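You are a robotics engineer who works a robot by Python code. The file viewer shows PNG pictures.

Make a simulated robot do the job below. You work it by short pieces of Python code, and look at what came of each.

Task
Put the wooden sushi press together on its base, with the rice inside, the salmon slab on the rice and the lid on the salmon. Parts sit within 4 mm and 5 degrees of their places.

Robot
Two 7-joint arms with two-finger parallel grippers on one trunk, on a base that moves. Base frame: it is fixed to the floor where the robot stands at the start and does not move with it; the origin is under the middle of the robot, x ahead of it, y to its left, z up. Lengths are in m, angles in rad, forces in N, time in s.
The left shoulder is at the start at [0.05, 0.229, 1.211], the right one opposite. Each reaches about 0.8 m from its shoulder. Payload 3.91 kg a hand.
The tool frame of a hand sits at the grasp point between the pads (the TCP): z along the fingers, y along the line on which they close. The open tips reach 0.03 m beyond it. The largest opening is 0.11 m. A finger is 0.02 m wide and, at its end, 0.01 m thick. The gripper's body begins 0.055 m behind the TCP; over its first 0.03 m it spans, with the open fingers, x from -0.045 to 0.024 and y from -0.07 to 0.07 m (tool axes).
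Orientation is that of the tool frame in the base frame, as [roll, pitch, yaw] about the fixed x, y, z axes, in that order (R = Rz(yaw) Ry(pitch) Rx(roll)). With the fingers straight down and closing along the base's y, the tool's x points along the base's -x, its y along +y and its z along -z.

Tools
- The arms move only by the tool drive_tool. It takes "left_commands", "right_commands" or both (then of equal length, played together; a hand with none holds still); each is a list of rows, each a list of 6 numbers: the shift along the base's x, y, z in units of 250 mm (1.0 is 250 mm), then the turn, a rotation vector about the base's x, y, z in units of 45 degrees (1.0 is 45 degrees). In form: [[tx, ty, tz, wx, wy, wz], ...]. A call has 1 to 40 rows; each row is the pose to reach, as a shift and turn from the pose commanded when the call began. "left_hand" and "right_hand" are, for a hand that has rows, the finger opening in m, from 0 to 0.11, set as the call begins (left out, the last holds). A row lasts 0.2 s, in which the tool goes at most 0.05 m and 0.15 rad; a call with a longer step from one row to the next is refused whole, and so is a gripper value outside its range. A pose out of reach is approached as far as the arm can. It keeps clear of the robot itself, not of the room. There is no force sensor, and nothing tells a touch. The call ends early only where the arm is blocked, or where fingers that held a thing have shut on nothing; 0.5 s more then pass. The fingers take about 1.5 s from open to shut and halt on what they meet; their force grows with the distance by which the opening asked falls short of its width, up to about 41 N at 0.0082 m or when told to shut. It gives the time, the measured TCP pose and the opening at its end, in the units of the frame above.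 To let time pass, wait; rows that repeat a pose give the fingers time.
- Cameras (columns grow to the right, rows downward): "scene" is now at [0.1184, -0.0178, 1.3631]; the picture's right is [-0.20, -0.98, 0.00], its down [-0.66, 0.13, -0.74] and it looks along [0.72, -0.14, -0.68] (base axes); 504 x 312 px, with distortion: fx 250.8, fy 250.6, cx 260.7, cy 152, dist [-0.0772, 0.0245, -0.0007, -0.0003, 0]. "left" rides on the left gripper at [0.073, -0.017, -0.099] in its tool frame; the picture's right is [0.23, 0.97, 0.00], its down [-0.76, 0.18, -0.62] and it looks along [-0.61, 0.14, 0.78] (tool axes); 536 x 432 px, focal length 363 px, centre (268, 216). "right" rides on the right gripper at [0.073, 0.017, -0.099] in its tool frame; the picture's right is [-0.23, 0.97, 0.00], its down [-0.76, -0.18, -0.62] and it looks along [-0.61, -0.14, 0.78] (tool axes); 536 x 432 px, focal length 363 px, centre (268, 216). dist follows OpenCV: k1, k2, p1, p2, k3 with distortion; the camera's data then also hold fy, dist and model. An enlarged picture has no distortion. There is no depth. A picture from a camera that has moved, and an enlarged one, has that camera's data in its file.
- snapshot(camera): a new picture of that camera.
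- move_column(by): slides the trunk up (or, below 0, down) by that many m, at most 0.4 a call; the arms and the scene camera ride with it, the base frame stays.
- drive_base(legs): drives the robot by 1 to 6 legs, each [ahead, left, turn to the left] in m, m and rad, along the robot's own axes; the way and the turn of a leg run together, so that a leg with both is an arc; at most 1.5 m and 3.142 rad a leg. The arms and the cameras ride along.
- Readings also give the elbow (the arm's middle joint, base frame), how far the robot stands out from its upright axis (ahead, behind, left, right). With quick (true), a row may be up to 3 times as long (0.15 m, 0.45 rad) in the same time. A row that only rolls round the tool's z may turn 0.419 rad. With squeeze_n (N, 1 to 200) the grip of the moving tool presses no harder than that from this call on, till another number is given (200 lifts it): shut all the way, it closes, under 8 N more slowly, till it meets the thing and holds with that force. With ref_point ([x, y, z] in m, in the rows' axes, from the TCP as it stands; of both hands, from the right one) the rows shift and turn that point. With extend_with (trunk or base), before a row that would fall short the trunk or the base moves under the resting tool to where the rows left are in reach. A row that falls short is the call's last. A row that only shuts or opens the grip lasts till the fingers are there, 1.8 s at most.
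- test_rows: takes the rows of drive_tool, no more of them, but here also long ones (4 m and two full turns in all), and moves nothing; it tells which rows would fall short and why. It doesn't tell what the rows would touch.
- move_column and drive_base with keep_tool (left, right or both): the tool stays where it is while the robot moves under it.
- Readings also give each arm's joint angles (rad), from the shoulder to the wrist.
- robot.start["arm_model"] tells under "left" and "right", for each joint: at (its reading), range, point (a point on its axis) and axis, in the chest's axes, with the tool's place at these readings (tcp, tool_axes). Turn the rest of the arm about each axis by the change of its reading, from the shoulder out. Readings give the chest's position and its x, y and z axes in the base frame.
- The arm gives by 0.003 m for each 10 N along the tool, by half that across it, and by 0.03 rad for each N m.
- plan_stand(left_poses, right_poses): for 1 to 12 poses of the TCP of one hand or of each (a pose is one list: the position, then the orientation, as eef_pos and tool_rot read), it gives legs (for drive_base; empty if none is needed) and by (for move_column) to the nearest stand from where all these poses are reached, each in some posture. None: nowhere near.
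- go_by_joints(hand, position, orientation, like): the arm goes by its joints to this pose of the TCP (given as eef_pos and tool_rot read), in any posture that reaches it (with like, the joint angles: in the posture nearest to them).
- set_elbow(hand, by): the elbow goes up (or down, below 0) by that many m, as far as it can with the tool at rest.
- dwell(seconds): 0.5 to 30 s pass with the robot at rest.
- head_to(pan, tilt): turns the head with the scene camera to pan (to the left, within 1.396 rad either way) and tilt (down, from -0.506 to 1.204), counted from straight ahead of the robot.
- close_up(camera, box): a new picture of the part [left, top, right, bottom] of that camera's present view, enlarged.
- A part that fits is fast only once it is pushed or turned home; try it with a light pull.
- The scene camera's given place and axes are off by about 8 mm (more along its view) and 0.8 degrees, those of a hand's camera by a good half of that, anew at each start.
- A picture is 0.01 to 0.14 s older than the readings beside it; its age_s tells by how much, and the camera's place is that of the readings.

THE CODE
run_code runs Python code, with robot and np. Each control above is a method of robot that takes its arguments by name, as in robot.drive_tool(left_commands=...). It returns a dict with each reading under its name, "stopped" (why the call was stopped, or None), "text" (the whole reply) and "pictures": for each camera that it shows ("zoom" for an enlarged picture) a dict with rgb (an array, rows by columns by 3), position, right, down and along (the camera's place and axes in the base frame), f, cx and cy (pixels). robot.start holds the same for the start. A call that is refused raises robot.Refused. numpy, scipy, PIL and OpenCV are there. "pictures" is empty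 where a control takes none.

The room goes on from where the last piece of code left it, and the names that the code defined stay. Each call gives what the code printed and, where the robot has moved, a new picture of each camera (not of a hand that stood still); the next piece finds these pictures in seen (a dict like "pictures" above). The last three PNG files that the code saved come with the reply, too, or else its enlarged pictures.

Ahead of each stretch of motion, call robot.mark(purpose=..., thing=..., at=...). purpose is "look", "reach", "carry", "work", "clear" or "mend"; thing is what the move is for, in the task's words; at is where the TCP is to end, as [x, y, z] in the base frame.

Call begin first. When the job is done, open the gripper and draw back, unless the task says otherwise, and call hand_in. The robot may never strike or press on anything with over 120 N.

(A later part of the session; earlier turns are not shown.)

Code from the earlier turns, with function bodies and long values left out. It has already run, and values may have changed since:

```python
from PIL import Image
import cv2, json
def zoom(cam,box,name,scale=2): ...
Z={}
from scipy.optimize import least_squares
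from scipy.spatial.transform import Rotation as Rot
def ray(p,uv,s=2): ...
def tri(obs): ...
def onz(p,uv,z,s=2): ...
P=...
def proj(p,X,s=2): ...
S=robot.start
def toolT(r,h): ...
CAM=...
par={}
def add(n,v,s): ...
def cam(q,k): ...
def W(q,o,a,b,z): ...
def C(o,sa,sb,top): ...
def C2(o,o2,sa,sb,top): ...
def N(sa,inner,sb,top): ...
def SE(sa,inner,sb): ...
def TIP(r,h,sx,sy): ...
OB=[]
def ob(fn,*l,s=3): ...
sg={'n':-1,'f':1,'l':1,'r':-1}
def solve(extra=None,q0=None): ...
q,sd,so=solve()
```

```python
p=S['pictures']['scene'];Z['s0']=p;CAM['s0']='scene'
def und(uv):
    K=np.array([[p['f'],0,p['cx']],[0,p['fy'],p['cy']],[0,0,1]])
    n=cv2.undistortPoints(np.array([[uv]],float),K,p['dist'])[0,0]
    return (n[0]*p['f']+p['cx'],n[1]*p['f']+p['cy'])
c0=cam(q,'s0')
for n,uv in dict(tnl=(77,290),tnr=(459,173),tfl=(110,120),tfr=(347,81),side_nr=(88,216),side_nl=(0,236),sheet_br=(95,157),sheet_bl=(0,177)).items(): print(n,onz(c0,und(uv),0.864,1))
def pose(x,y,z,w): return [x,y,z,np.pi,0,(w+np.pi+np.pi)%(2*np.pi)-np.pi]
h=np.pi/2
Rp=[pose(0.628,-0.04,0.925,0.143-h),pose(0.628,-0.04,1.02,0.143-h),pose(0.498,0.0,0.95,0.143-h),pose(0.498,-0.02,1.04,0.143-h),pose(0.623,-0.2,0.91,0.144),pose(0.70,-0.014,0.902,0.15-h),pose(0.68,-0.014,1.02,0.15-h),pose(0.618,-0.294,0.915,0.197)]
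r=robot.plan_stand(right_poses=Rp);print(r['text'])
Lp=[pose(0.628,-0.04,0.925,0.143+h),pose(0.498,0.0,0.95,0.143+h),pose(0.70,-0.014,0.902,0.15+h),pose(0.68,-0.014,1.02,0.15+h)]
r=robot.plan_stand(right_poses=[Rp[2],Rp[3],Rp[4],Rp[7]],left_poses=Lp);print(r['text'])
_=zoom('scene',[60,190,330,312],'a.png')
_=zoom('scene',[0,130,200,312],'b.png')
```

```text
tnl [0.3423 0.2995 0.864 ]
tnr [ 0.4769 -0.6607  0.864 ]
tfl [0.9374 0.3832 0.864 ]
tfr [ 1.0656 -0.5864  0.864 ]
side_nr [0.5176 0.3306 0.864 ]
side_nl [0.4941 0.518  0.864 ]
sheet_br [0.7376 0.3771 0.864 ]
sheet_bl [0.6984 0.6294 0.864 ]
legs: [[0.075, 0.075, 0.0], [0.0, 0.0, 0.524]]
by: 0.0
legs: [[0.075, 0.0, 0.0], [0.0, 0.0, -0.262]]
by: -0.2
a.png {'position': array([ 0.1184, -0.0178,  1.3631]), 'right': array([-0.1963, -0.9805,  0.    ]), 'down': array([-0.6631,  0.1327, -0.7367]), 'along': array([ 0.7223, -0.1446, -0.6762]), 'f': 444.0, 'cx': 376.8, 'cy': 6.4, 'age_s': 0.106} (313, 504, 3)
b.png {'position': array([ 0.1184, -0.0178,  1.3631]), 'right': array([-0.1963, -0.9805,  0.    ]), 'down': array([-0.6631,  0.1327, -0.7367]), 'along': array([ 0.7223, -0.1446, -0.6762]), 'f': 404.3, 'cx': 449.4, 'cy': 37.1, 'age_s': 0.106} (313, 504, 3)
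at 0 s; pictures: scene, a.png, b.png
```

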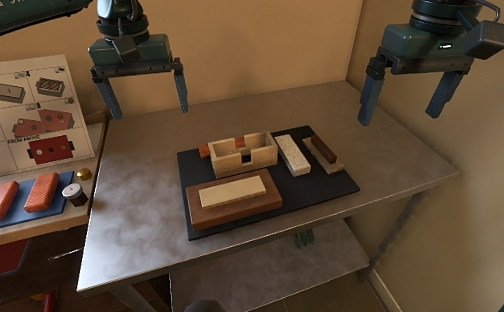

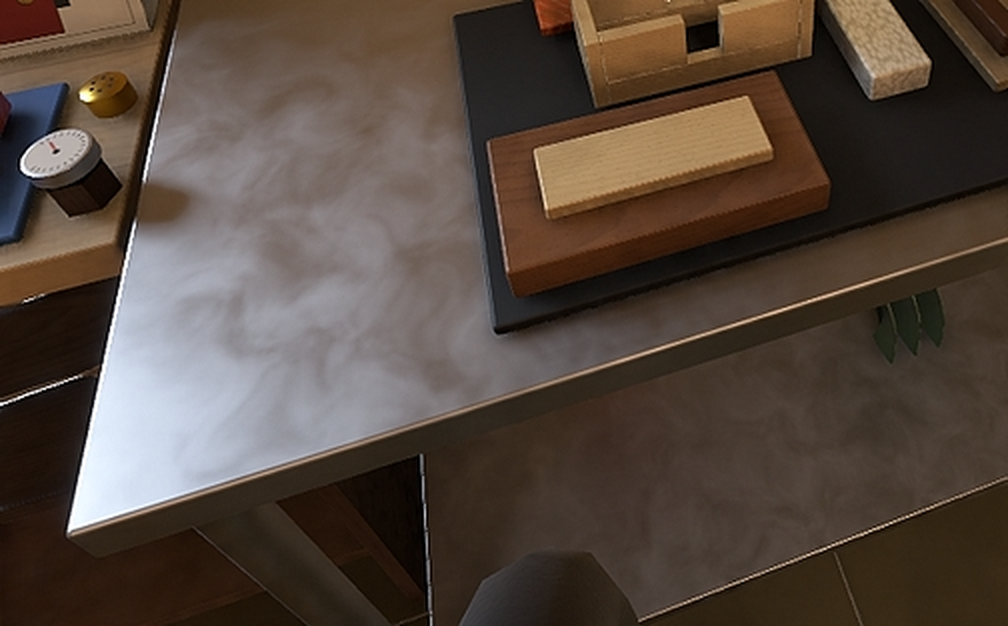

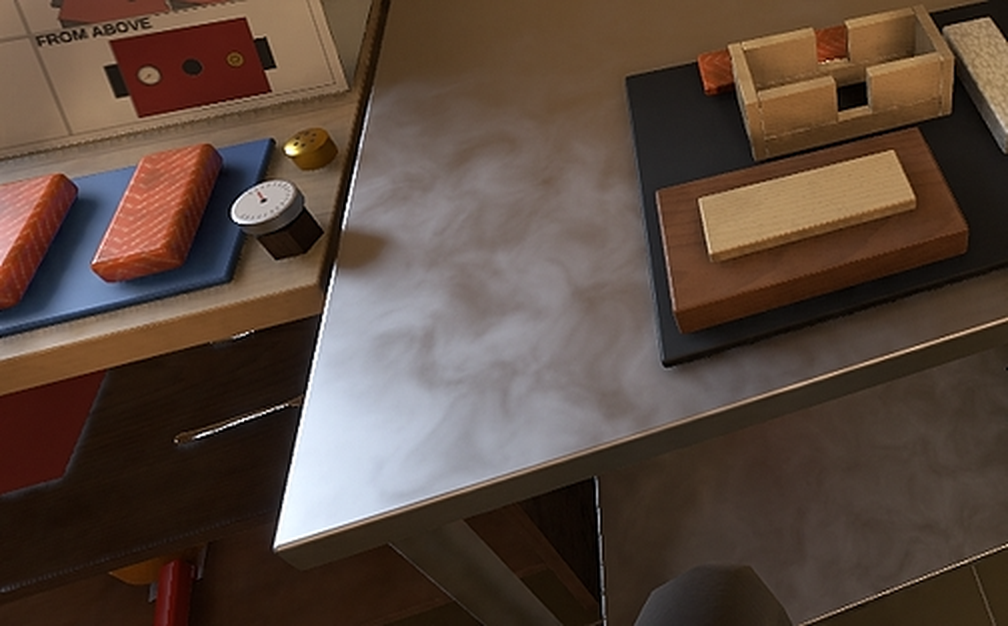

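```python
AM=S['arm_model']['right']
def fk(j,M=AM):
    R=np.eye(3);t=np.zeros(3);el=None
    for i in range(7):
        a=np.array(M['axis'][i]);a/=np.linalg.norm(a);pt=np.array(M['point'][i])
        if i==3: el=R@pt+t
        Ri=Rot.from_rotvec(a*(j[i]-M['at'][i])).as_matrix()
        t=t+R@(pt-Ri@pt);R=R@Ri
    return R@np.array(M['tcp'])+t,R@np.array(M['tool_axes']).T,el
lo,hi=np.array(AM['range']).T
def ik(ps,st,j0):
    Rb=Rot.from_euler('z',st[2]).as_matrix()
    pt=Rb.T@(np.array(ps[:3])-[st[0],st[1],1.2114+st[3]]);Rt=Rb.T@Rot.from_euler('xyz',ps[3:]).as_matrix()
    def f(j):
        t,R,_=fk(j);return np.r_[(t-pt)*10,Rot.from_matrix(R@Rt.T).as_rotvec()*3,(j-j0)*0.02]
    s=least_squares(f,j0,bounds=(lo,hi));return s.x,np.linalg.norm(s.fun[:3])/10
for st in [(0.075,0.075,0.524,0),(0.06,0.06,0.40,0),(0.05,0.05,0.35,0)]:
    j=np.array(AM['at']);print(st)
    for ps in Rp:
        j,e=ik(ps,st,j);print('  ',np.round(ps[:3],2),j.round(2),round(e,4),round(np.minimum(j-lo,hi-j).min(),2),fk(j)[2].round(2))
```

```text
(0.075, 0.075, 0.524, 0)
   [ 0.63 -0.04  0.92] [-0.85  2.57 -0.02  1.8  -0.76  0.53 -0.97] 0.0 0.0 [ 0.26 -0.4   0.16]
   [ 0.63 -0.04  1.02] [-0.57  2.56 -0.04  1.85 -0.7   0.75 -1.02] 0.0 0.01 [ 0.21 -0.4   0.21]
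   [0.5  0.   0.95] [-0.7   2.57  0.11  2.28 -1.36  0.52 -0.17] 0.0001 0.0 [ 0.23 -0.4   0.19]
   [ 0.5  -0.02  1.04] [-0.31  2.41  0.07  2.33 -1.1   0.83 -0.44] 0.0 0.16 [ 0.14 -0.44  0.21]
   [ 0.62 -0.2   0.91] [-0.4   1.9  -0.26  1.77 -1.34  0.87 -2.63] 0.0 0.38 [ 0.1  -0.52  0.08]
   [ 0.7  -0.01  0.9 ] [-1.1   2.57  0.17  1.42 -0.66  0.69 -1.11] 0.0 0.0 [ 0.29 -0.4   0.1 ]
   [ 0.68 -0.01  1.02] [-0.74  2.57  0.09  1.59 -0.65  0.87 -1.08] 0.0 0.0 [ 0.24 -0.4   0.18]
   [ 0.62 -0.29  0.92] [ 0.06  1.88 -0.78  1.64 -1.23  0.87 -3.  ] 0.0002 0.0 [ 0.06 -0.53  0.08]
(0.06, 0.06, 0.4, 0)
   [ 0.63 -0.04  0.92] [-1.04  2.57  0.34  1.61 -0.94  0.74 -0.86] 0.0 0.0 [ 0.29 -0.39  0.12]
   [ 0.63 -0.04  1.02] [-0.81  2.53  0.36  1.66 -0.88  0.94 -0.89] 0.0 0.04 [ 0.25 -0.4   0.16]
   [0.5  0.   0.95] [-0.89  2.57  0.42  2.1  -1.31  0.71 -0.25] 0.0 0.0 [ 0.27 -0.39  0.15]
   [ 0.5  -0.02  1.04] [-0.61  2.41  0.45  2.16 -1.13  0.96 -0.42] 0.0 0.15 [ 0.2  -0.43  0.18]
   [ 0.62 -0.2   0.91] [-0.98  2.02  0.38  1.63 -1.31  0.93 -2.61] 0.0 0.18 [ 0.18 -0.51  0.06]
   [ 0.7  -0.01  0.9 ] [-1.15  2.57  0.44  1.39 -0.9   0.79 -0.98] 0.035 0.0 [ 0.3  -0.39  0.09]
   [ 0.68 -0.01  1.02] [-1.    2.57  0.54  1.36 -0.88  1.08 -0.97] 0.0 0.0 [ 0.28 -0.39  0.13]
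   [ 0.62 -0.29  0.92] [-0.78  1.77  0.28  1.54 -1.39  1.07 -2.91] 0.0 0.09 [ 0.11 -0.53  0.03]
(0.05, 0.05, 0.35, 0)
   [ 0.63 -0.04  0.92] [-1.15  2.57  0.53  1.5  -1.04  0.86 -0.83] 0.0023 0.0 [ 0.3  -0.39  0.09]
   [ 0.63 -0.04  1.02] [-0.95  2.53  0.57  1.54 -0.97  1.05 -0.85] 0.0 0.04 [ 0.27 -0.4   0.14]
   [0.5  0.   0.95] [-1.    2.57  0.58  2.01 -1.32  0.82 -0.28] 0.0 0.0 [ 0.28 -0.39  0.13]
   [ 0.5  -0.02  1.04] [-0.77  2.43  0.63  2.06 -1.16  1.04 -0.41] 0.0 0.14 [ 0.23 -0.42  0.16]
   [ 0.62 -0.2   0.91] [-1.15  2.1   0.59  1.55 -1.31  0.98 -2.62] 0.0 0.0 [ 0.21 -0.49  0.05]
   [ 0.7  -0.01  0.9 ] [-1.15  2.57  0.52  1.41 -0.97  0.81 -0.94] 0.0591 0.0 [ 0.3  -0.39  0.09]
   [ 0.68 -0.01  1.02] [-1.15  2.57  0.8   1.26 -1.04  1.2  -0.92] 0.0046 0.0 [ 0.3  -0.39  0.1 ]
   [ 0.62 -0.29  0.92] [-1.14  1.85  0.66  1.48 -1.39  1.1  -2.9 ] 0.0 0.01 [ 0.15 -0.52  0.03]
at 0 s; pictures: none, as the robot has not moved
```

```python
Rp=[pose(0.625,-0.04,0.925,0.143-h),pose(0.625,-0.04,1.02,0.143-h),pose(0.495,0.005,0.95,0.143-h),pose(0.498,-0.02,1.04,0.143-h),pose(0.623,-0.2,0.91,0.144-np.pi),pose(0.705,-0.014,0.90,0.15-h),pose(0.705,-0.014,1.0,0.15-h),pose(0.618,-0.294,0.915,0.197-np.pi)]
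r=robot.plan_stand(right_poses=Rp);print(r['text'])
for st in [(0.075,0.075,0.524,0),(0.07,0.10,0.524,0),(0.05,0.12,0.56,0),(0.04,0.12,0.62,0),(0.02,0.15,0.65,0)]:
    j=np.array(AM['at']);print(st)
    for ps in Rp:
        j,e=ik(ps,st,j);print('  ',np.round(ps[:3],2),j.round(2),round(e,4),round(np.minimum(j-lo,hi-j).min(),2),fk(j)[2].round(2))
_=zoom('right',[100,0,420,130],'a.png')
```

```text
legs: [[0.075, 0.075, 0.0], [0.0, 0.0, 0.524]]
by: 0.0
(0.075, 0.075, 0.524, 0)
   [ 0.62 -0.04  0.92] [-0.85  2.57 -0.02  1.81 -0.77  0.52 -0.96] 0.0 0.0 [ 0.26 -0.4   0.16]
   [ 0.62 -0.04  1.02] [-0.56  2.56 -0.05  1.86 -0.7   0.75 -1.01] 0.0 0.01 [ 0.2  -0.4   0.21]
   [0.5  0.   0.95] [-0.71  2.57  0.13  2.28 -1.38  0.53 -0.14] 0.0001 0.0 [ 0.24 -0.4   0.19]
   [ 0.5  -0.02  1.04] [-0.31  2.39  0.08  2.33 -1.11  0.84 -0.43] 0.0 0.17 [ 0.14 -0.44  0.21]
   [ 0.62 -0.2   0.91] [-0.62  2.23 -0.36  1.77 -0.87  0.55  0.27] 0.0 0.34 [ 0.17 -0.48  0.14]
   [ 0.7  -0.01  0.9 ] [-1.15  2.46  0.33  1.39 -0.87  0.78 -1.01] 0.0 0.0 [ 0.28 -0.42  0.08]
   [ 0.7  -0.01  1.  ] [-0.88  2.44  0.3   1.47 -0.85  0.97 -1.01] 0.0 0.13 [ 0.25 -0.43  0.14]
   [ 0.62 -0.29  0.92] [-0.59  2.25 -0.65  1.64 -0.37  0.52 -0.39] 0.0 0.32 [ 0.17 -0.48  0.15]
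(0.07, 0.1, 0.524, 0)
   [ 0.62 -0.04  0.92] [-0.83  2.57 -0.11  1.8  -0.66  0.49 -1.11] 0.0 0.0 [ 0.25 -0.4   0.16]
   [ 0.62 -0.04  1.02] [-0.54  2.57 -0.14  1.85 -0.64  0.73 -1.13] 0.0 0.0 [ 0.2  -0.4   0.21]
   [0.5  0.   0.95] [-0.65  2.57  0.01  2.29 -1.35  0.47 -0.23] 0.0001 0.0 [ 0.22 -0.4   0.19]
   [ 0.5  -0.02  1.04] [-0.23  2.42 -0.06  2.34 -1.08  0.8  -0.55] 0.0 0.15 [ 0.12 -0.44  0.22]
   [ 0.62 -0.2   0.91] [-0.61  2.21 -0.42  1.71 -0.79  0.55  0.14] 0.0 0.36 [ 0.17 -0.48  0.14]
   [ 0.7  -0.01  0.9 ] [-1.13  2.43  0.27  1.38 -0.83  0.77 -1.08] 0.0 0.02 [ 0.27 -0.43  0.09]
   [ 0.7  -0.01  1.  ] [-0.85  2.42  0.23  1.46 -0.82  0.96 -1.08] 0.0 0.15 [ 0.24 -0.43  0.14]
   [ 0.62 -0.29  0.92] [-0.58  2.21 -0.68  1.57 -0.33  0.56 -0.47] 0.0 0.35 [ 0.16 -0.49  0.14]
(0.05, 0.12, 0.56, 0)
   [ 0.62 -0.04  0.92] [-0.81  2.52 -0.2   1.75 -0.54  0.5  -1.27] 0.0 0.04 [ 0.25 -0.41  0.16]
   [ 0.62 -0.04  1.02] [-0.52  2.57 -0.26  1.8  -0.52  0.72 -1.29] 0.0 0.0 [ 0.2  -0.4   0.21]
   [0.5  0.   0.95] [-0.6   2.57 -0.15  2.27 -1.22  0.4  -0.44] 0.0001 0.0 [ 0.21 -0.4   0.2 ]
   [ 0.5  -0.02  1.04] [-0.16  2.47 -0.25  2.3  -0.98  0.74 -0.74] 0.0 0.1 [ 0.11 -0.43  0.23]
   [ 0.62 -0.2   0.91] [-0.6   2.19 -0.5   1.62 -0.64  0.58 -0.03] 0.0 0.38 [ 0.16 -0.49  0.13]
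   [ 0.7  -0.01  0.9 ] [-1.12  2.39  0.19  1.32 -0.73  0.77 -1.21] 0.0 0.04 [ 0.26 -0.44  0.08]
   [ 0.7  -0.01  1.  ] [-0.83  2.39  0.12  1.4  -0.74  0.95 -1.2 ] 0.0 0.17 [ 0.23 -0.44  0.14]
   [ 0.62 -0.29  0.92] [-0.6   2.16 -0.73  1.44 -0.24  0.63 -0.58] 0.0 0.4 [ 0.15 -0.49  0.13]
(0.04, 0.12, 0.62, 0)
   [ 0.62 -0.04  0.92] [-0.77  2.46 -0.27  1.75 -0.54  0.5  -1.3 ] 0.0 0.1 [ 0.23 -0.43  0.16]
   [ 0.62 -0.04  1.02] [-0.48  2.53 -0.36  1.8  -0.5   0.71 -1.33] 0.0 0.03 [ 0.18 -0.41  0.21]
   [0.5  0.   0.95] [-0.56  2.57 -0.26  2.27 -1.15  0.34 -0.52] 0.0001 0.0 [ 0.2  -0.4   0.21]
   [ 0.5  -0.02  1.04] [-0.1   2.5  -0.38  2.3  -0.93  0.7  -0.81] 0.0 0.07 [ 0.09 -0.42  0.24]
   [ 0.62 -0.2   0.91] [-0.54  2.16 -0.61  1.6  -0.56  0.57 -0.11] 0.0 0.4 [ 0.15 -0.49  0.13]
   [ 0.7  -0.01  0.9 ] [-1.07  2.34  0.11  1.32 -0.69  0.76 -1.25] 0.0 0.08 [ 0.25 -0.45  0.09]
   [ 0.7  -0.01  1.  ] [-0.77  2.36  0.01  1.4  -0.69  0.94 -1.24] 0.0 0.21 [ 0.22 -0.45  0.14]
   [ 0.62 -0.29  0.92] [-0.55  2.13 -0.84  1.41 -0.15  0.64 -0.66] 0.0 0.43 [ 0.14 -0.5   0.12]
(0.02, 0.15, 0.65, 0)
   [ 0.62 -0.04  0.92] [-0.7   2.32 -0.32  1.67 -0.64  0.58 -1.32] 0.0 0.25 [ 0.2  -0.46  0.15]
   [ 0.62 -0.04  1.02] [-0.41  2.41 -0.43  1.72 -0.59  0.78 -1.36] 0.0 0.15 [ 0.16 -0.44  0.2 ]
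   [0.5  0.   0.95] [-0.52  2.57 -0.44  2.23 -0.88  0.29 -0.89] 0.0 0.0 [ 0.19 -0.4   0.21]
   [ 0.5  -0.02  1.04] [-0.09  2.57 -0.57  2.24 -0.77  0.63 -1.08] 0.0 0.0 [ 0.09 -0.41  0.25]
   [ 0.62 -0.2   0.91] [-0.57  2.13 -0.69  1.46 -0.37  0.62 -0.33] 0.0 0.43 [ 0.15 -0.5   0.12]
   [ 0.7  -0.01  0.9 ] [-1.07  2.3   0.01  1.23 -0.55  0.77 -1.42] 0.0 0.08 [ 0.24 -0.46  0.08]
   [ 0.7  -0.01  1.  ] [-0.76  2.34 -0.12  1.32 -0.57  0.94 -1.4 ] 0.0 0.22 [ 0.21 -0.45  0.14]
   [ 0.62 -0.29  0.92] [-0.61  2.06 -0.87  1.22 -0.04  0.74 -0.78] 0.0 0.51 [ 0.14 -0.51  0.1 ]
a.png {'position': array([ 0.3156, -0.2655,  1.282 ]), 'right': array([ 0.2288,  0.9734, -0.0002]), 'down': array([ 0.7615, -0.179 ,  0.623 ]), 'along': array([ 0.6064, -0.1426, -0.7823]), 'f': 607.6, 'cx': 281.4, 'cy': 361.8, 'age_s': 0.126} (432, 536, 3)
at 0 s; pictures: scene, a.png
```

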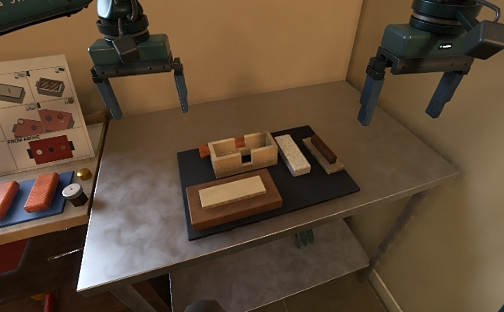

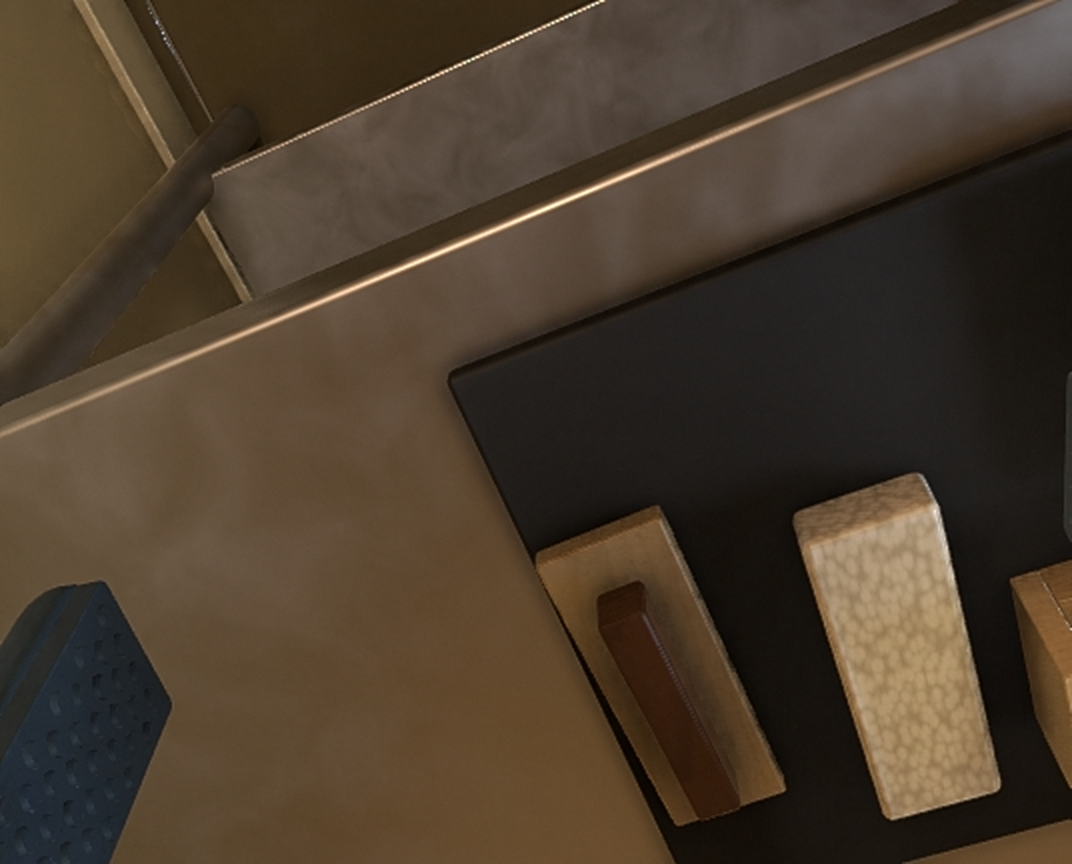

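```python
robot.mark(purpose='look',thing='room to the left, before turning the base',at=S['right_eef_pos'])
r=robot.head_to(pan=0.85,tilt=0.85);print(r['text'])
```

```text
t: 1.7
left_eef_pos: [0.5357, 0.1085, 1.1454]
left_tool_rot: [-3.14, 0.001, -3.141]
left_grip_width: 0.1098
left_joint angles: [1.878, 0.384, -1.665, 1.265, -1.306, 1.677, -2.26]
left_elbow: [0.331, 0.3285, 1.2968]
right_eef_pos: [0.3886, -0.2835, 1.1843]
right_tool_rot: [3.141, 0.001, -3.141]
right_grip_width: 0.1099
right_joint angles: [-0.356, 2.309, 0.562, 1.934, -0.897, 1.415, -2.492]
right_elbow: [0.1405, -0.4509, 1.4087]
trunk travel left (down, up): [-0.431, 0.072]
robot x, y, heading: [0.0009, 0.0004, 0.001]
stands out: [0.584, 0.295, 0.392, 0.526]
chest position: [0.0002, 0.0003, 1.2114]
chest axes: [[1.0, 0.0, 0.0], [0.0, 1.0, 0.0], [0.0, 0.0, 1.0]]
head pan, tilt: [0.852, 0.85]
at 2 s; pictures: scene
```

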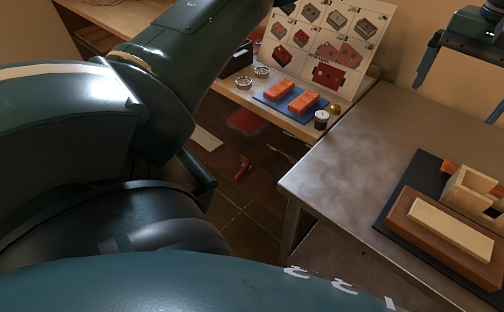

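```python
Z['side']=zoom('scene',[150,100,310,240],'a.png');CAM['side']='scene'
Z['side2']=zoom('scene',[190,0,400,140],'b.png');CAM['side2']='scene'
Z['side3']=zoom('scene',[370,150,504,280],'c.png');CAM['side3']='scene'
```

```text
a.png {'position': array([0.0853, 0.064 , 1.3536]), 'right': array([ 0.7522, -0.6589,  0.    ]), 'down': array([-0.4951, -0.5653, -0.6598]), 'along': array([ 0.4347,  0.4963, -0.7515]), 'f': 547.5, 'cx': 321.0, 'cy': 115.5, 'age_s': 0.112} (313, 504, 3)
b.png {'position': array([0.0853, 0.064 , 1.3536]), 'right': array([ 0.7522, -0.6589,  0.    ]), 'down': array([-0.4951, -0.5653, -0.6598]), 'along': array([ 0.4347,  0.4963, -0.7515]), 'f': 533.7, 'cx': 174.5, 'cy': 338.0, 'age_s': 0.112} (313, 504, 3)
c.png {'position': array([0.0853, 0.064 , 1.3536]), 'right': array([ 0.7522, -0.6589,  0.    ]), 'down': array([-0.4951, -0.5653, -0.6598]), 'along': array([ 0.4347,  0.4963, -0.7515]), 'f': 564.9, 'cx': -124.1, 'cy': 4.4, 'age_s': 0.112} (313, 504, 3)
at 2 s; pictures: a.png, b.png, c.png
```

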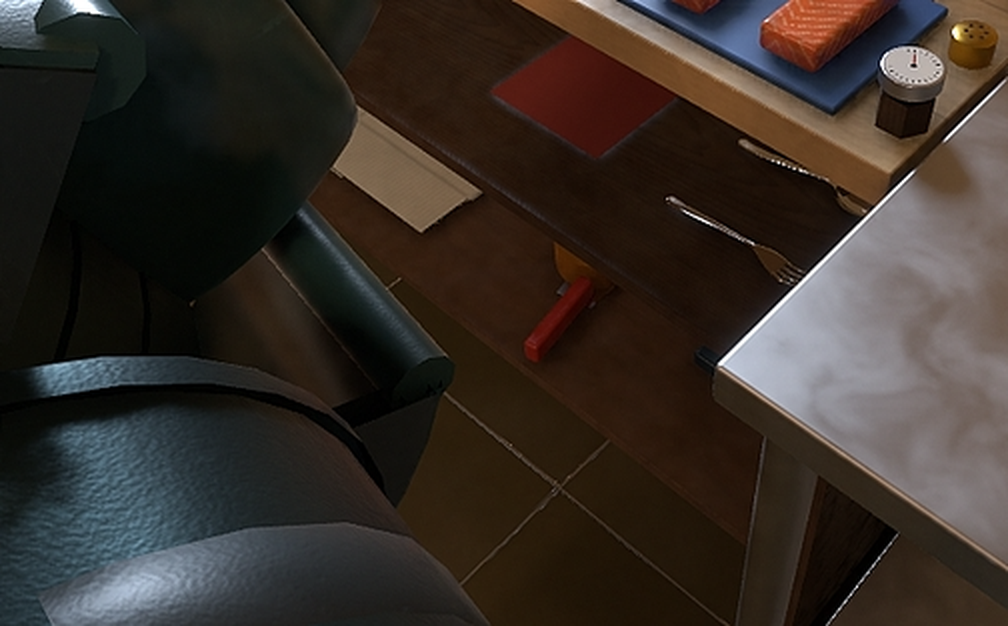

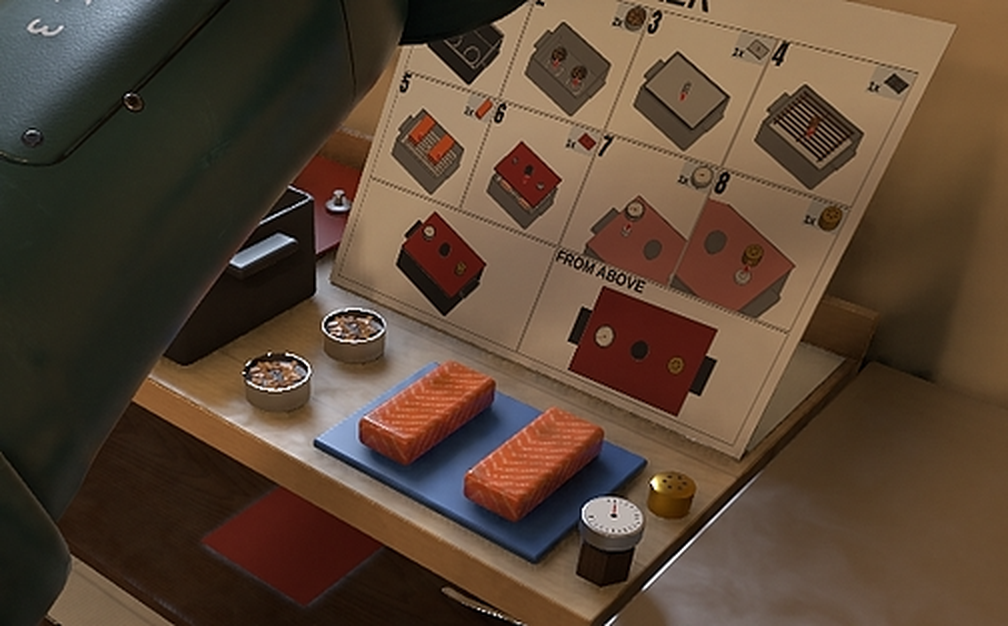

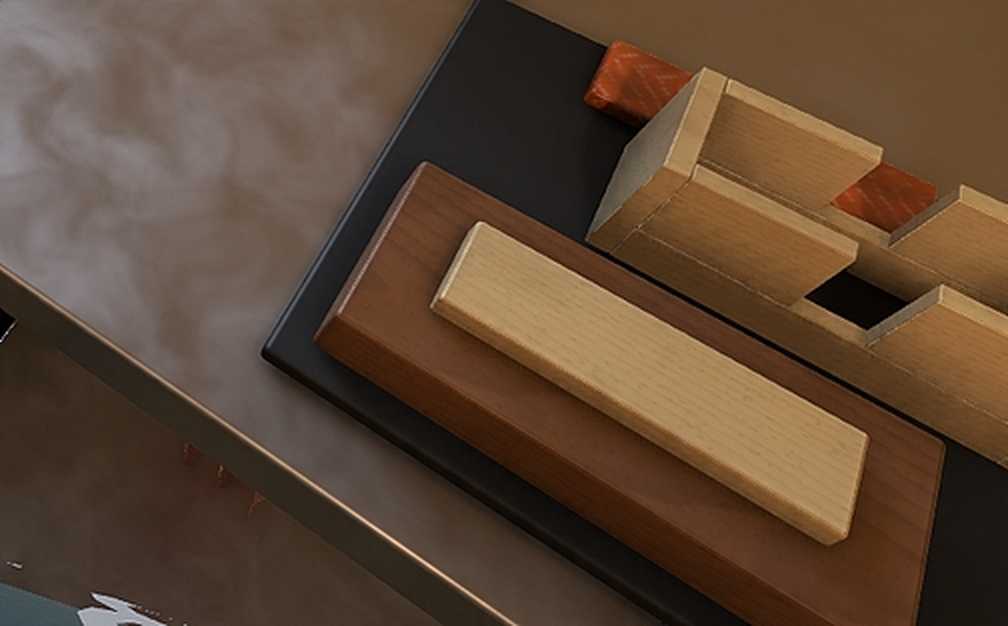

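```python
robot.mark(purpose='reach',thing='sushi press frame',at=[0.52,0.10,1.184])
r=robot.drive_base(legs=[[0.073,0.10,0.60]]);print(r['text'])
if not r['stopped']:
    robot.mark(purpose='look',thing='sushi press parts',at=r['right_eef_pos'])
    r=robot.head_to(pan=-0.95,tilt=0.78);print(r['text'])
```

```text
t: 3.9
left_eef_pos: [0.4162, 0.5118, 1.1457]
left_tool_rot: [-3.141, 0.003, -2.535]
left_grip_width: 0.1098
left_joint angles: [1.878, 0.384, -1.665, 1.265, -1.306, 1.677, -2.26]
left_elbow: [0.1247, 0.5758, 1.2995]
right_eef_pos: [0.5186, 0.1048, 1.1852]
right_tool_rot: [-3.141, 0.001, -2.533]
right_grip_width: 0.1099
right_joint angles: [-0.358, 2.309, 0.562, 1.934, -0.897, 1.415, -2.492]
right_elbow: [0.4117, -0.1712, 1.4059]
trunk travel left (down, up): [-0.431, 0.072]
robot x, y, heading: [0.0384, 0.1146, 0.606]
stands out: [0.583, 0.295, 0.391, 0.527]
chest position: [0.038, 0.1159, 1.2108]
chest axes: [[0.8208, 0.5713, 0.0003], [-0.5713, 0.8208, 0.0008], [0.0002, -0.0008, 1.0]]
head pan, tilt: [0.852, 0.85]
t: 6.1
left_eef_pos: [0.416, 0.5123, 1.1459]
left_tool_rot: [3.142, 0.001, -2.533]
left_grip_width: 0.1098
left_joint angles: [1.878, 0.384, -1.665, 1.265, -1.306, 1.677, -2.26]
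left_elbow: [0.1247, 0.5758, 1.2995]
right_eef_pos: [0.5182, 0.1063, 1.1843]
right_tool_rot: [-3.141, 0.0, -2.532]
right_grip_width: 0.1099
right_joint angles: [-0.358, 2.309, 0.562, 1.934, -0.897, 1.415, -2.492]
right_elbow: [0.4117, -0.1712, 1.4059]
trunk travel left (down, up): [-0.431, 0.072]
robot x, y, heading: [0.0384, 0.1149, 0.608]
stands out: [0.584, 0.295, 0.392, 0.526]
chest position: [0.0383, 0.1165, 1.2103]
chest axes: [[0.8204, 0.5718, 0.0], [-0.5718, 0.8204, 0.0], [0.0, 0.0, 1.0]]
head pan, tilt: [-0.948, 0.78]
at 6 s; pictures: scene, right, left
```

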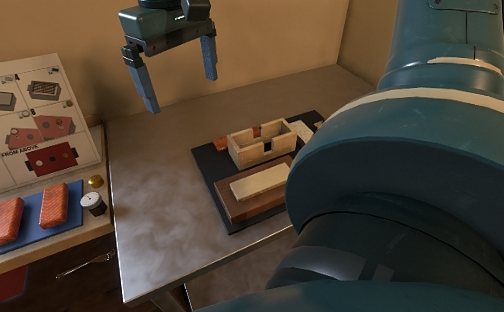

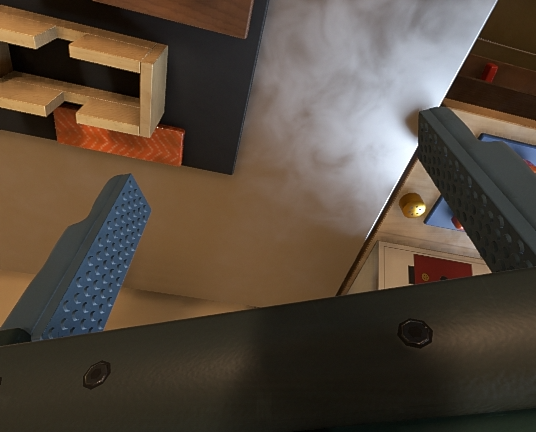

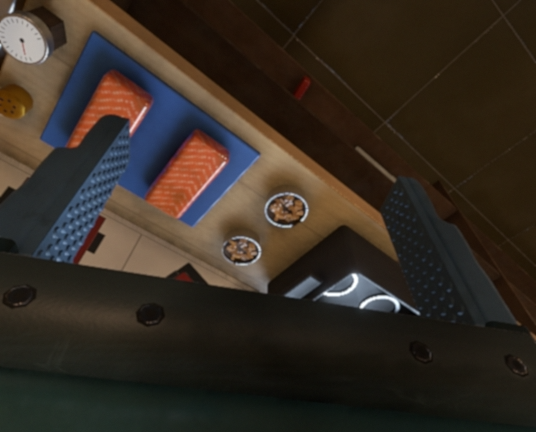

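```python
LAST=r
def box_edges(q,o,A,B,z0,z1,ca=0,cb=0):
    c=[(-1,-1),(-1,1),(1,1),(1,-1)];E=[]
    for i in range(4):
        a,b=c[i],c[(i+1)%4]
        for z in (z0,z1): E.append((W(q,o,ca+a[0]*A/2,cb+a[1]*B/2,z),W(q,o,ca+b[0]*A/2,cb+b[1]*B/2,z)))
        E.append((W(q,o,ca+a[0]*A/2,cb+a[1]*B/2,z0),W(q,o,ca+a[0]*A/2,cb+a[1]*B/2,z1)))
    return E
def all_edges(q):
    E=[]
    for o in 'fbrlsm': E+=box_edges(q,o,q[o+'A'],q[o+'B'],0,q[o+'H'])
    E+=box_edges(q,'f',q['fA']-2*q['ft'],q['fB']-2*q['ft'],0,q['fH'])
    E+=box_edges(q,'b',q['pA'],q['pB'],q['bH'],q['bH']+q['pH'])
    E+=box_edges(q,'l',q['hA'],q['hB'],q['lH'],q['lH']+q['hH'])
    return E
def overlay(k,name,E=None,c=None):
    c=c or cam(q,k);im=cv2.resize(Z[k]['rgb'],None,fx=2,fy=2,interpolation=cv2.INTER_CUBIC)
    for a,b in (E or all_edges(q)):
        if min((a-c['position'])@c['along'],(b-c['position'])@c['along'])<0.02: continue
        u=((proj(c,np.array([a,b]))-0.5)*16).round().astype(int)
        cv2.line(im,tuple(map(int,u[0])),tuple(map(int,u[1])),(0,255,0),1,cv2.LINE_AA,4)
    Image.fromarray(im).save(name)
def zz(k,c,box,name): Z[k]=zoom(c,box,name);CAM[k]=c
zz('r3','right',[0,0,270,200],'a.png');zz('s3','scene',[185,105,325,240],'b.png');overlay('r3','c.png')
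```

```text
a.png {'position': array([0.4484, 0.0791, 1.2819]), 'right': array([-0.3703,  0.9289, -0.0007]), 'down': array([0.726 , 0.2899, 0.6236]), 'along': array([ 0.5794,  0.2304, -0.7817]), 'f': 720.1, 'cx': 532.0, 'cy': 428.8, 'age_s': 0.118} (432, 536, 3)
b.png {'position': array([0.1457, 0.1036, 1.3597]), 'right': array([-0.3327, -0.943 ,  0.    ]), 'down': array([-0.6637,  0.2342, -0.7104]), 'along': array([ 0.6699, -0.2363, -0.7038]), 'f': 572.3, 'cx': 265.2, 'cy': 108.2, 'age_s': 0.098} (313, 504, 3)
at 6 s; pictures: a.png, b.png, c.png
```

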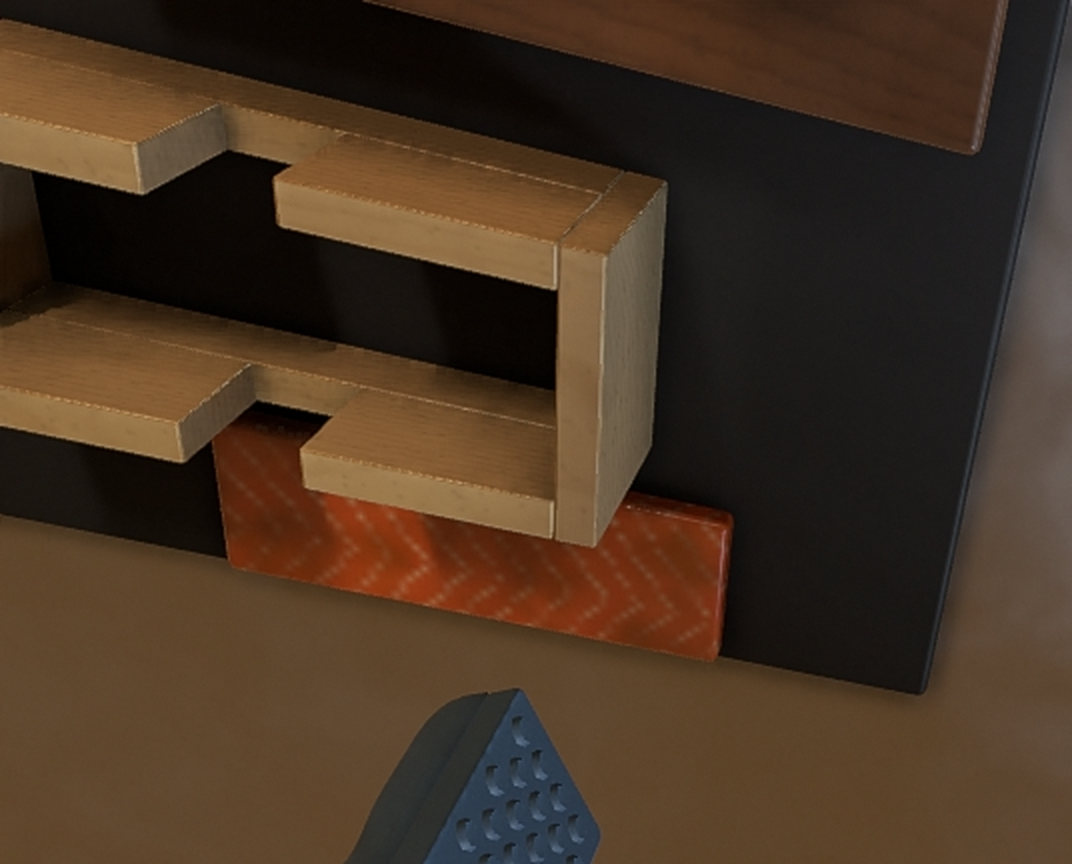

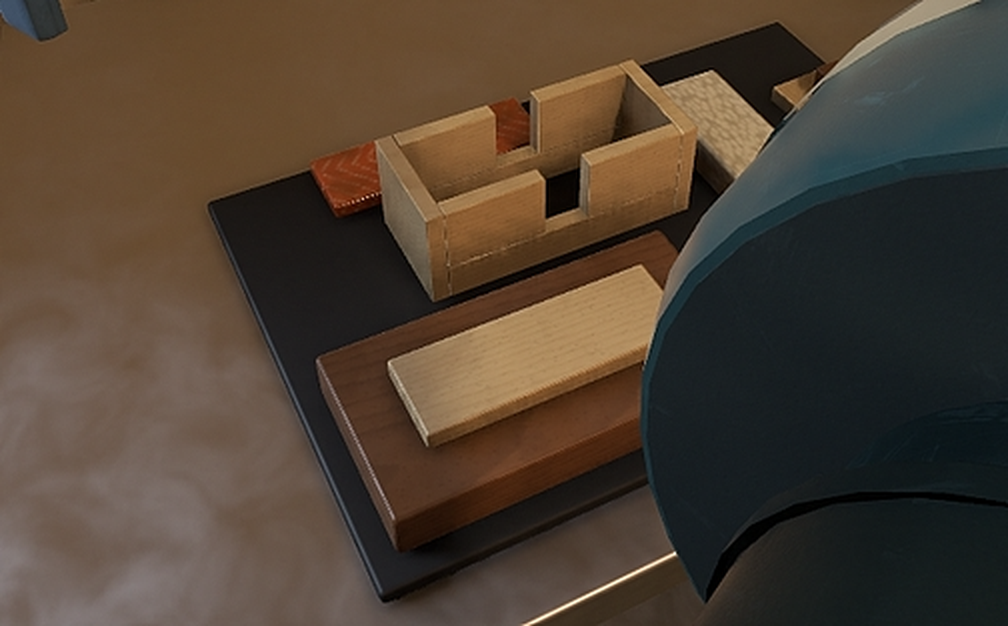

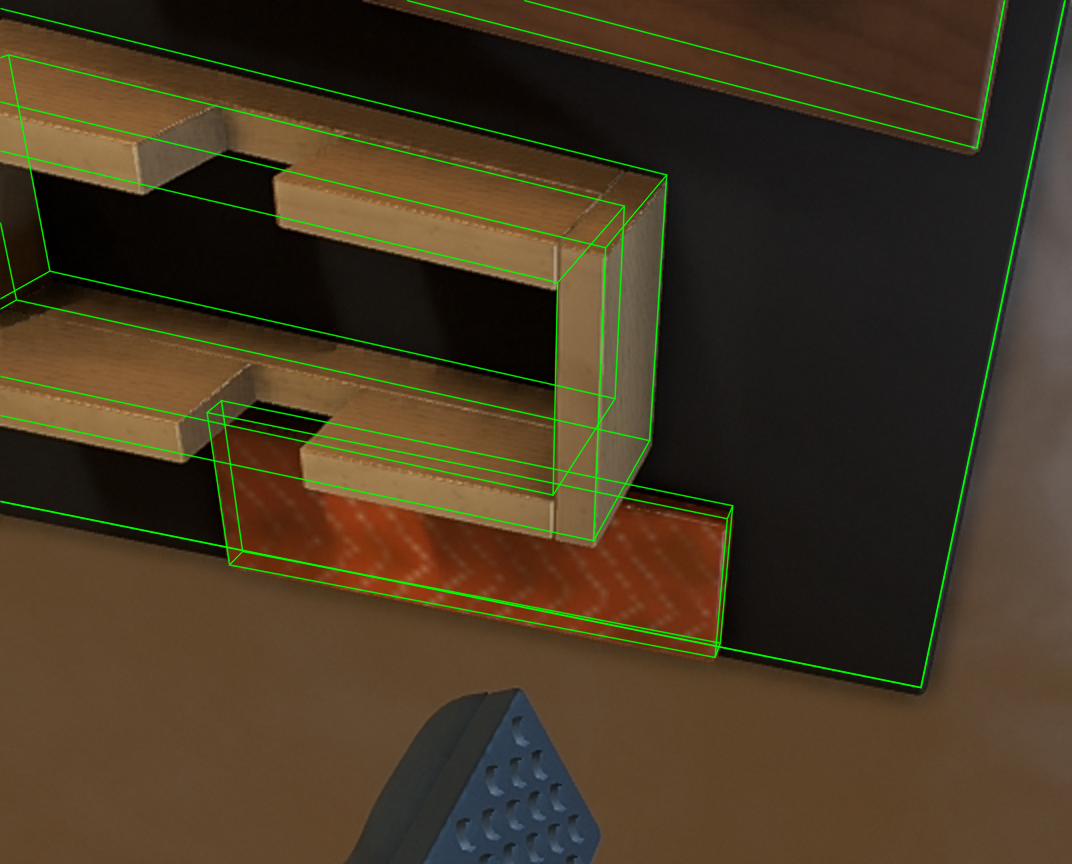

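```python
def Rw(w): return Rot.from_euler('xyz',[np.pi,0,w+np.pi])
CMD=dict(p=np.array(LAST['right_eef_pos']),w=(LAST['right_tool_rot'][2]+2*np.pi)%(2*np.pi)-np.pi)
print(CMD)
def path(wps,v=0.04,om=0.13,blend=0.04,ease=True):
    # wps: list of (x,y,z,w); corners are rounded
    P_=[np.r_[CMD['p'],CMD['w']]]+[np.array(w,float) for w in wps]
    pts=[P_[0]]
    for i in range(1,len(P_)-1):
        a,b,c=P_[i-1:i+2];la=np.linalg.norm((b-a)[:3]);lc=np.linalg.norm((c-b)[:3])
        s=b+(a-b)*min(0.5,blend/la);e=b+(c-b)*min(0.5,blend/lc)
        pts+=[(1-t)**2*s+2*t*(1-t)*b+t*t*e for t in np.linspace(0,1,12)]
    pts=np.array(pts+[P_[-1]]);d=np.diff(pts,axis=0)
    c=np.r_[0,np.cumsum(np.maximum(np.linalg.norm(d[:,:3],axis=1)/v,abs(d[:,3])/om))]
    n=max(1,int(np.ceil(c[-1]+(1 if ease else 0))))
    wt=np.ones(n)
    if ease and n>2: wt[0]=wt[-1]=0.5
    s=np.cumsum(wt)/wt.sum()*c[-1]
    return np.array([np.interp(s,c,pts[:,i]) for i in range(4)]).T
def rows(T): return [[*map(float,(t[:3]-CMD['p'])/0.25),0.,0.,float((t[3]-CMD['w'])/(np.pi/4))] for t in T]
def run(T,hand=None,**kw):
    global LAST
    a=dict(right_commands=rows(T),**kw)
    if hand is not None:a['right_hand']=hand
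    LAST=r=robot.drive_tool(**a)
    CMD['p']=np.array(T[-1][:3]);CMD['w']=T[-1][3]
    t,R=toolT(r,'right')
    print('t',r['t'],'stopped',r['stopped'],'pos',t,'err mm',((t-CMD['p'])*1000).round(1),'rot err mrad',((Rot.from_matrix(R)*Rw(CMD['w']).inv()).as_rotvec()*1000).round(1),'grip',r['right_grip_width'],'j',r['right_joint angles'],'chest',r['chest position'])
    if r['stopped']: print(r['text']);raise RuntimeError('stopped')
    return r
def grip(w,**kw): return run([np.r_[CMD['p'],CMD['w']]],hand=w,**kw)
g=W(q,'f',0,0.030,0)+[0.002,0,0]
T=path([(g[0],g[1],1.03,q['fw']-h),(g[0],g[1],0.99,q['fw']-h)],om=0.14)
tr=robot.test_rows(right_commands=rows(T));print(len(T),tr['text'],tr.keys())
```

```text
{'p': array([0.5182, 0.1063, 1.1843]), 'w': 0.6095926535897931}
17 every row is in reach dict_keys(['stopped', 'text', 'every row is in reach', 'pictures'])
at 6 s; pictures: scene
```

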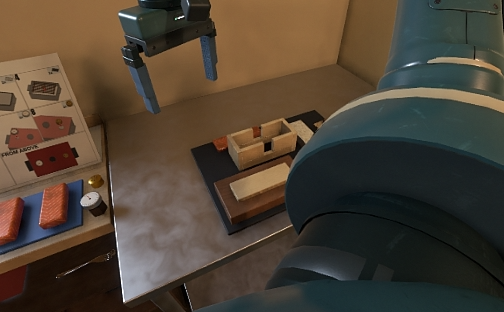

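```python
robot.mark(purpose='reach',thing='sushi press frame',at=[float(g[0]),float(g[1]),0.922])
r=run(T,hand=0.098)
Z['h1']=robot.snapshot(camera='right')['pictures']['right'];CAM['h1']='right';H1=r
overlay('h1','c.png');Image.fromarray(Z['h1']['rgb']).resize((1072,864),Image.LANCZOS).save('b.png')
```

```text
t 9.8 stopped None pos [ 0.6265 -0.0337  0.9896] err mm [ 0.5  0.3 -0.4] rot err mrad [ 0.5  3.7 -3.5] grip 0.0979 j [-0.515, 2.196, -0.058, 1.765, -1.038, 0.904, -0.946] chest [0.0383, 0.1165, 1.2099]
at 10 s; pictures: scene, right, c.png, b.png
```

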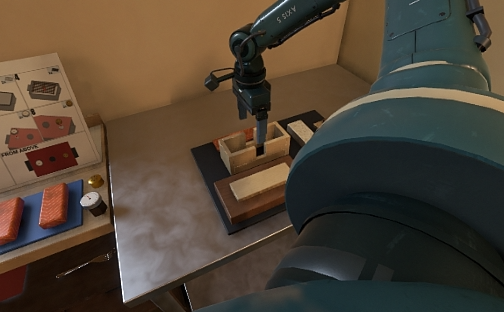

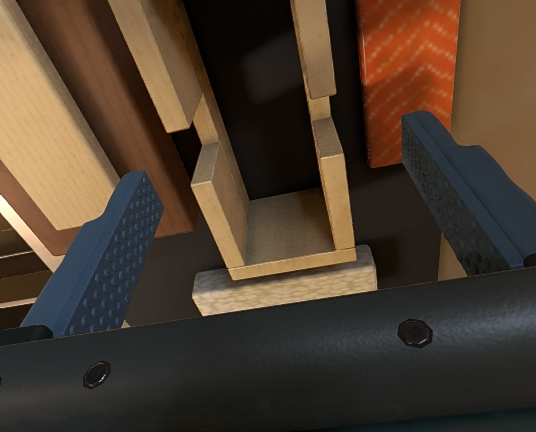

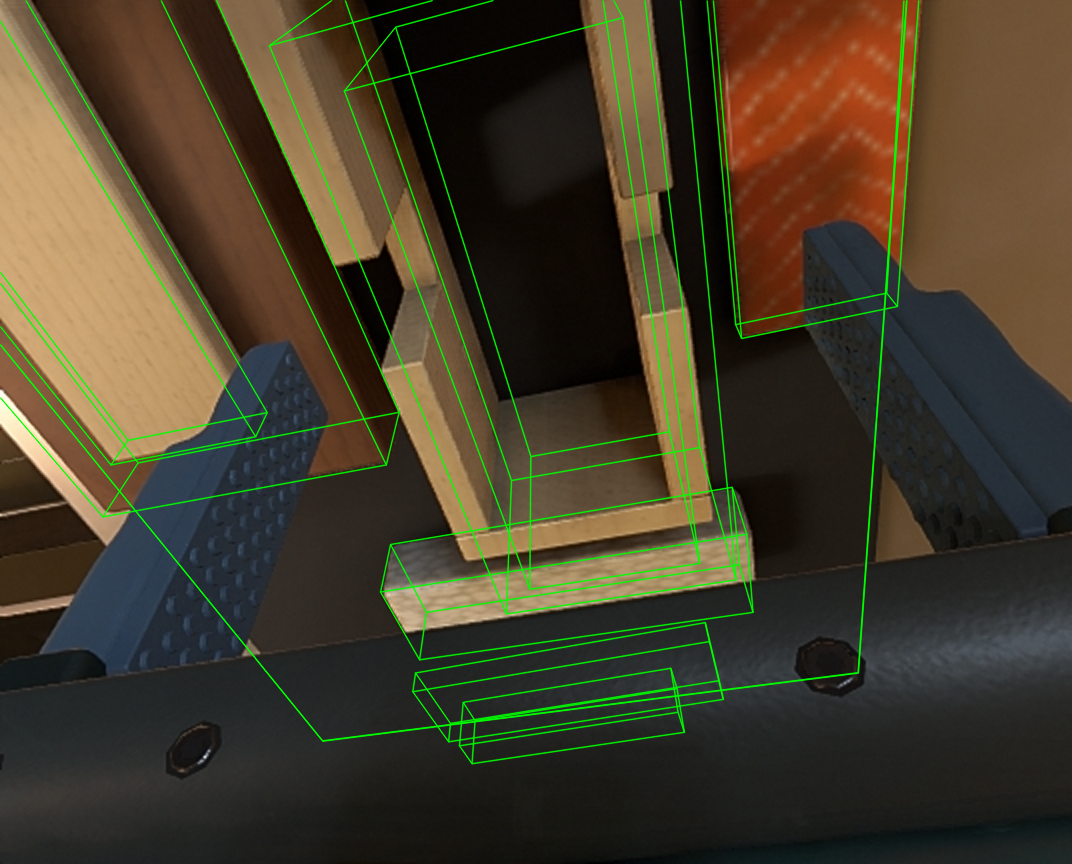

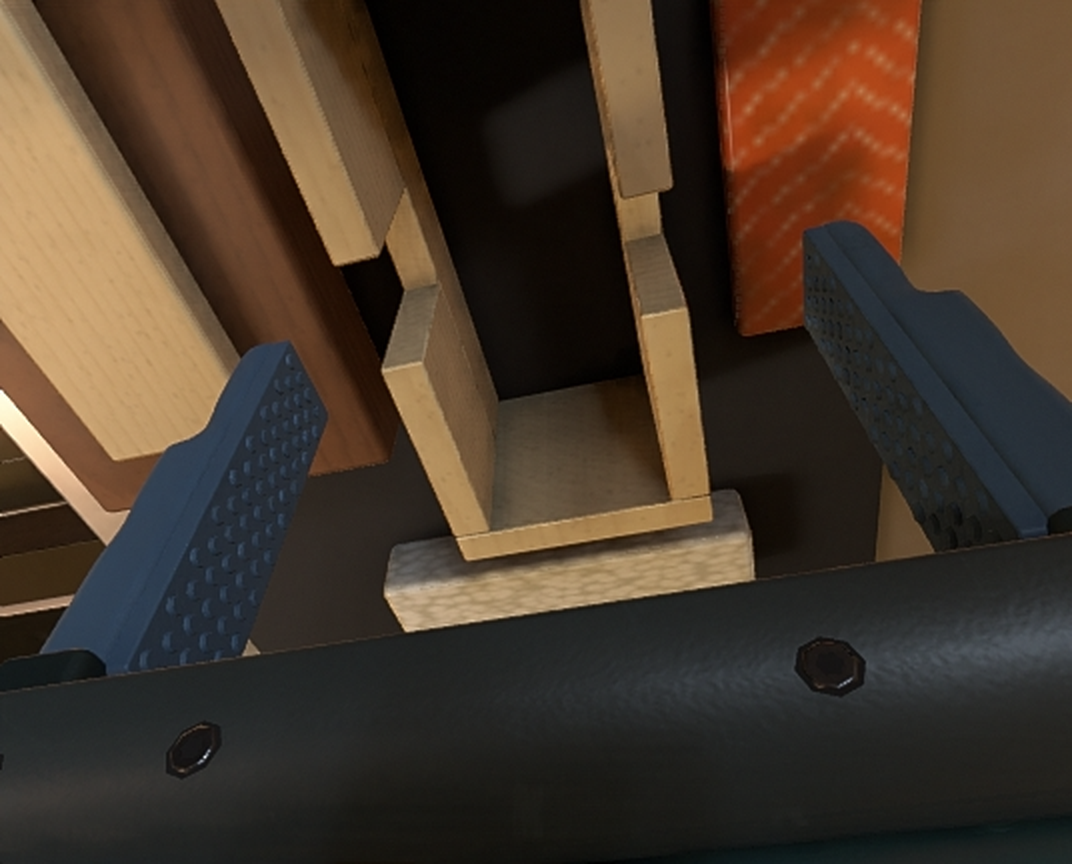

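```python
zz('s4','scene',[205,110,305,185],'a.png');overlay('s4','b.png')
zz('h1z','right',[150,70,390,290],'c.png')
```

```text
a.png {'position': array([0.1457, 0.1036, 1.3593]), 'right': array([-0.3328, -0.943 ,  0.    ]), 'down': array([-0.6637,  0.2342, -0.7104]), 'along': array([ 0.6699, -0.2364, -0.7038]), 'f': 1039.3, 'cx': 275.8, 'cy': 175.0, 'age_s': 0.118} (313, 504, 3)
c.png {'position': array([0.6335, 0.0411, 1.0884]), 'right': array([ 0.9961, -0.0888, -0.0019]), 'down': array([-0.0683, -0.7796,  0.6226]), 'along': array([-0.0568, -0.62  , -0.7826]), 'f': 712.3, 'cx': 264.1, 'cy': 286.7, 'age_s': 0.106} (432, 536, 3)
at 10 s; pictures: a.png, b.png, c.png
```

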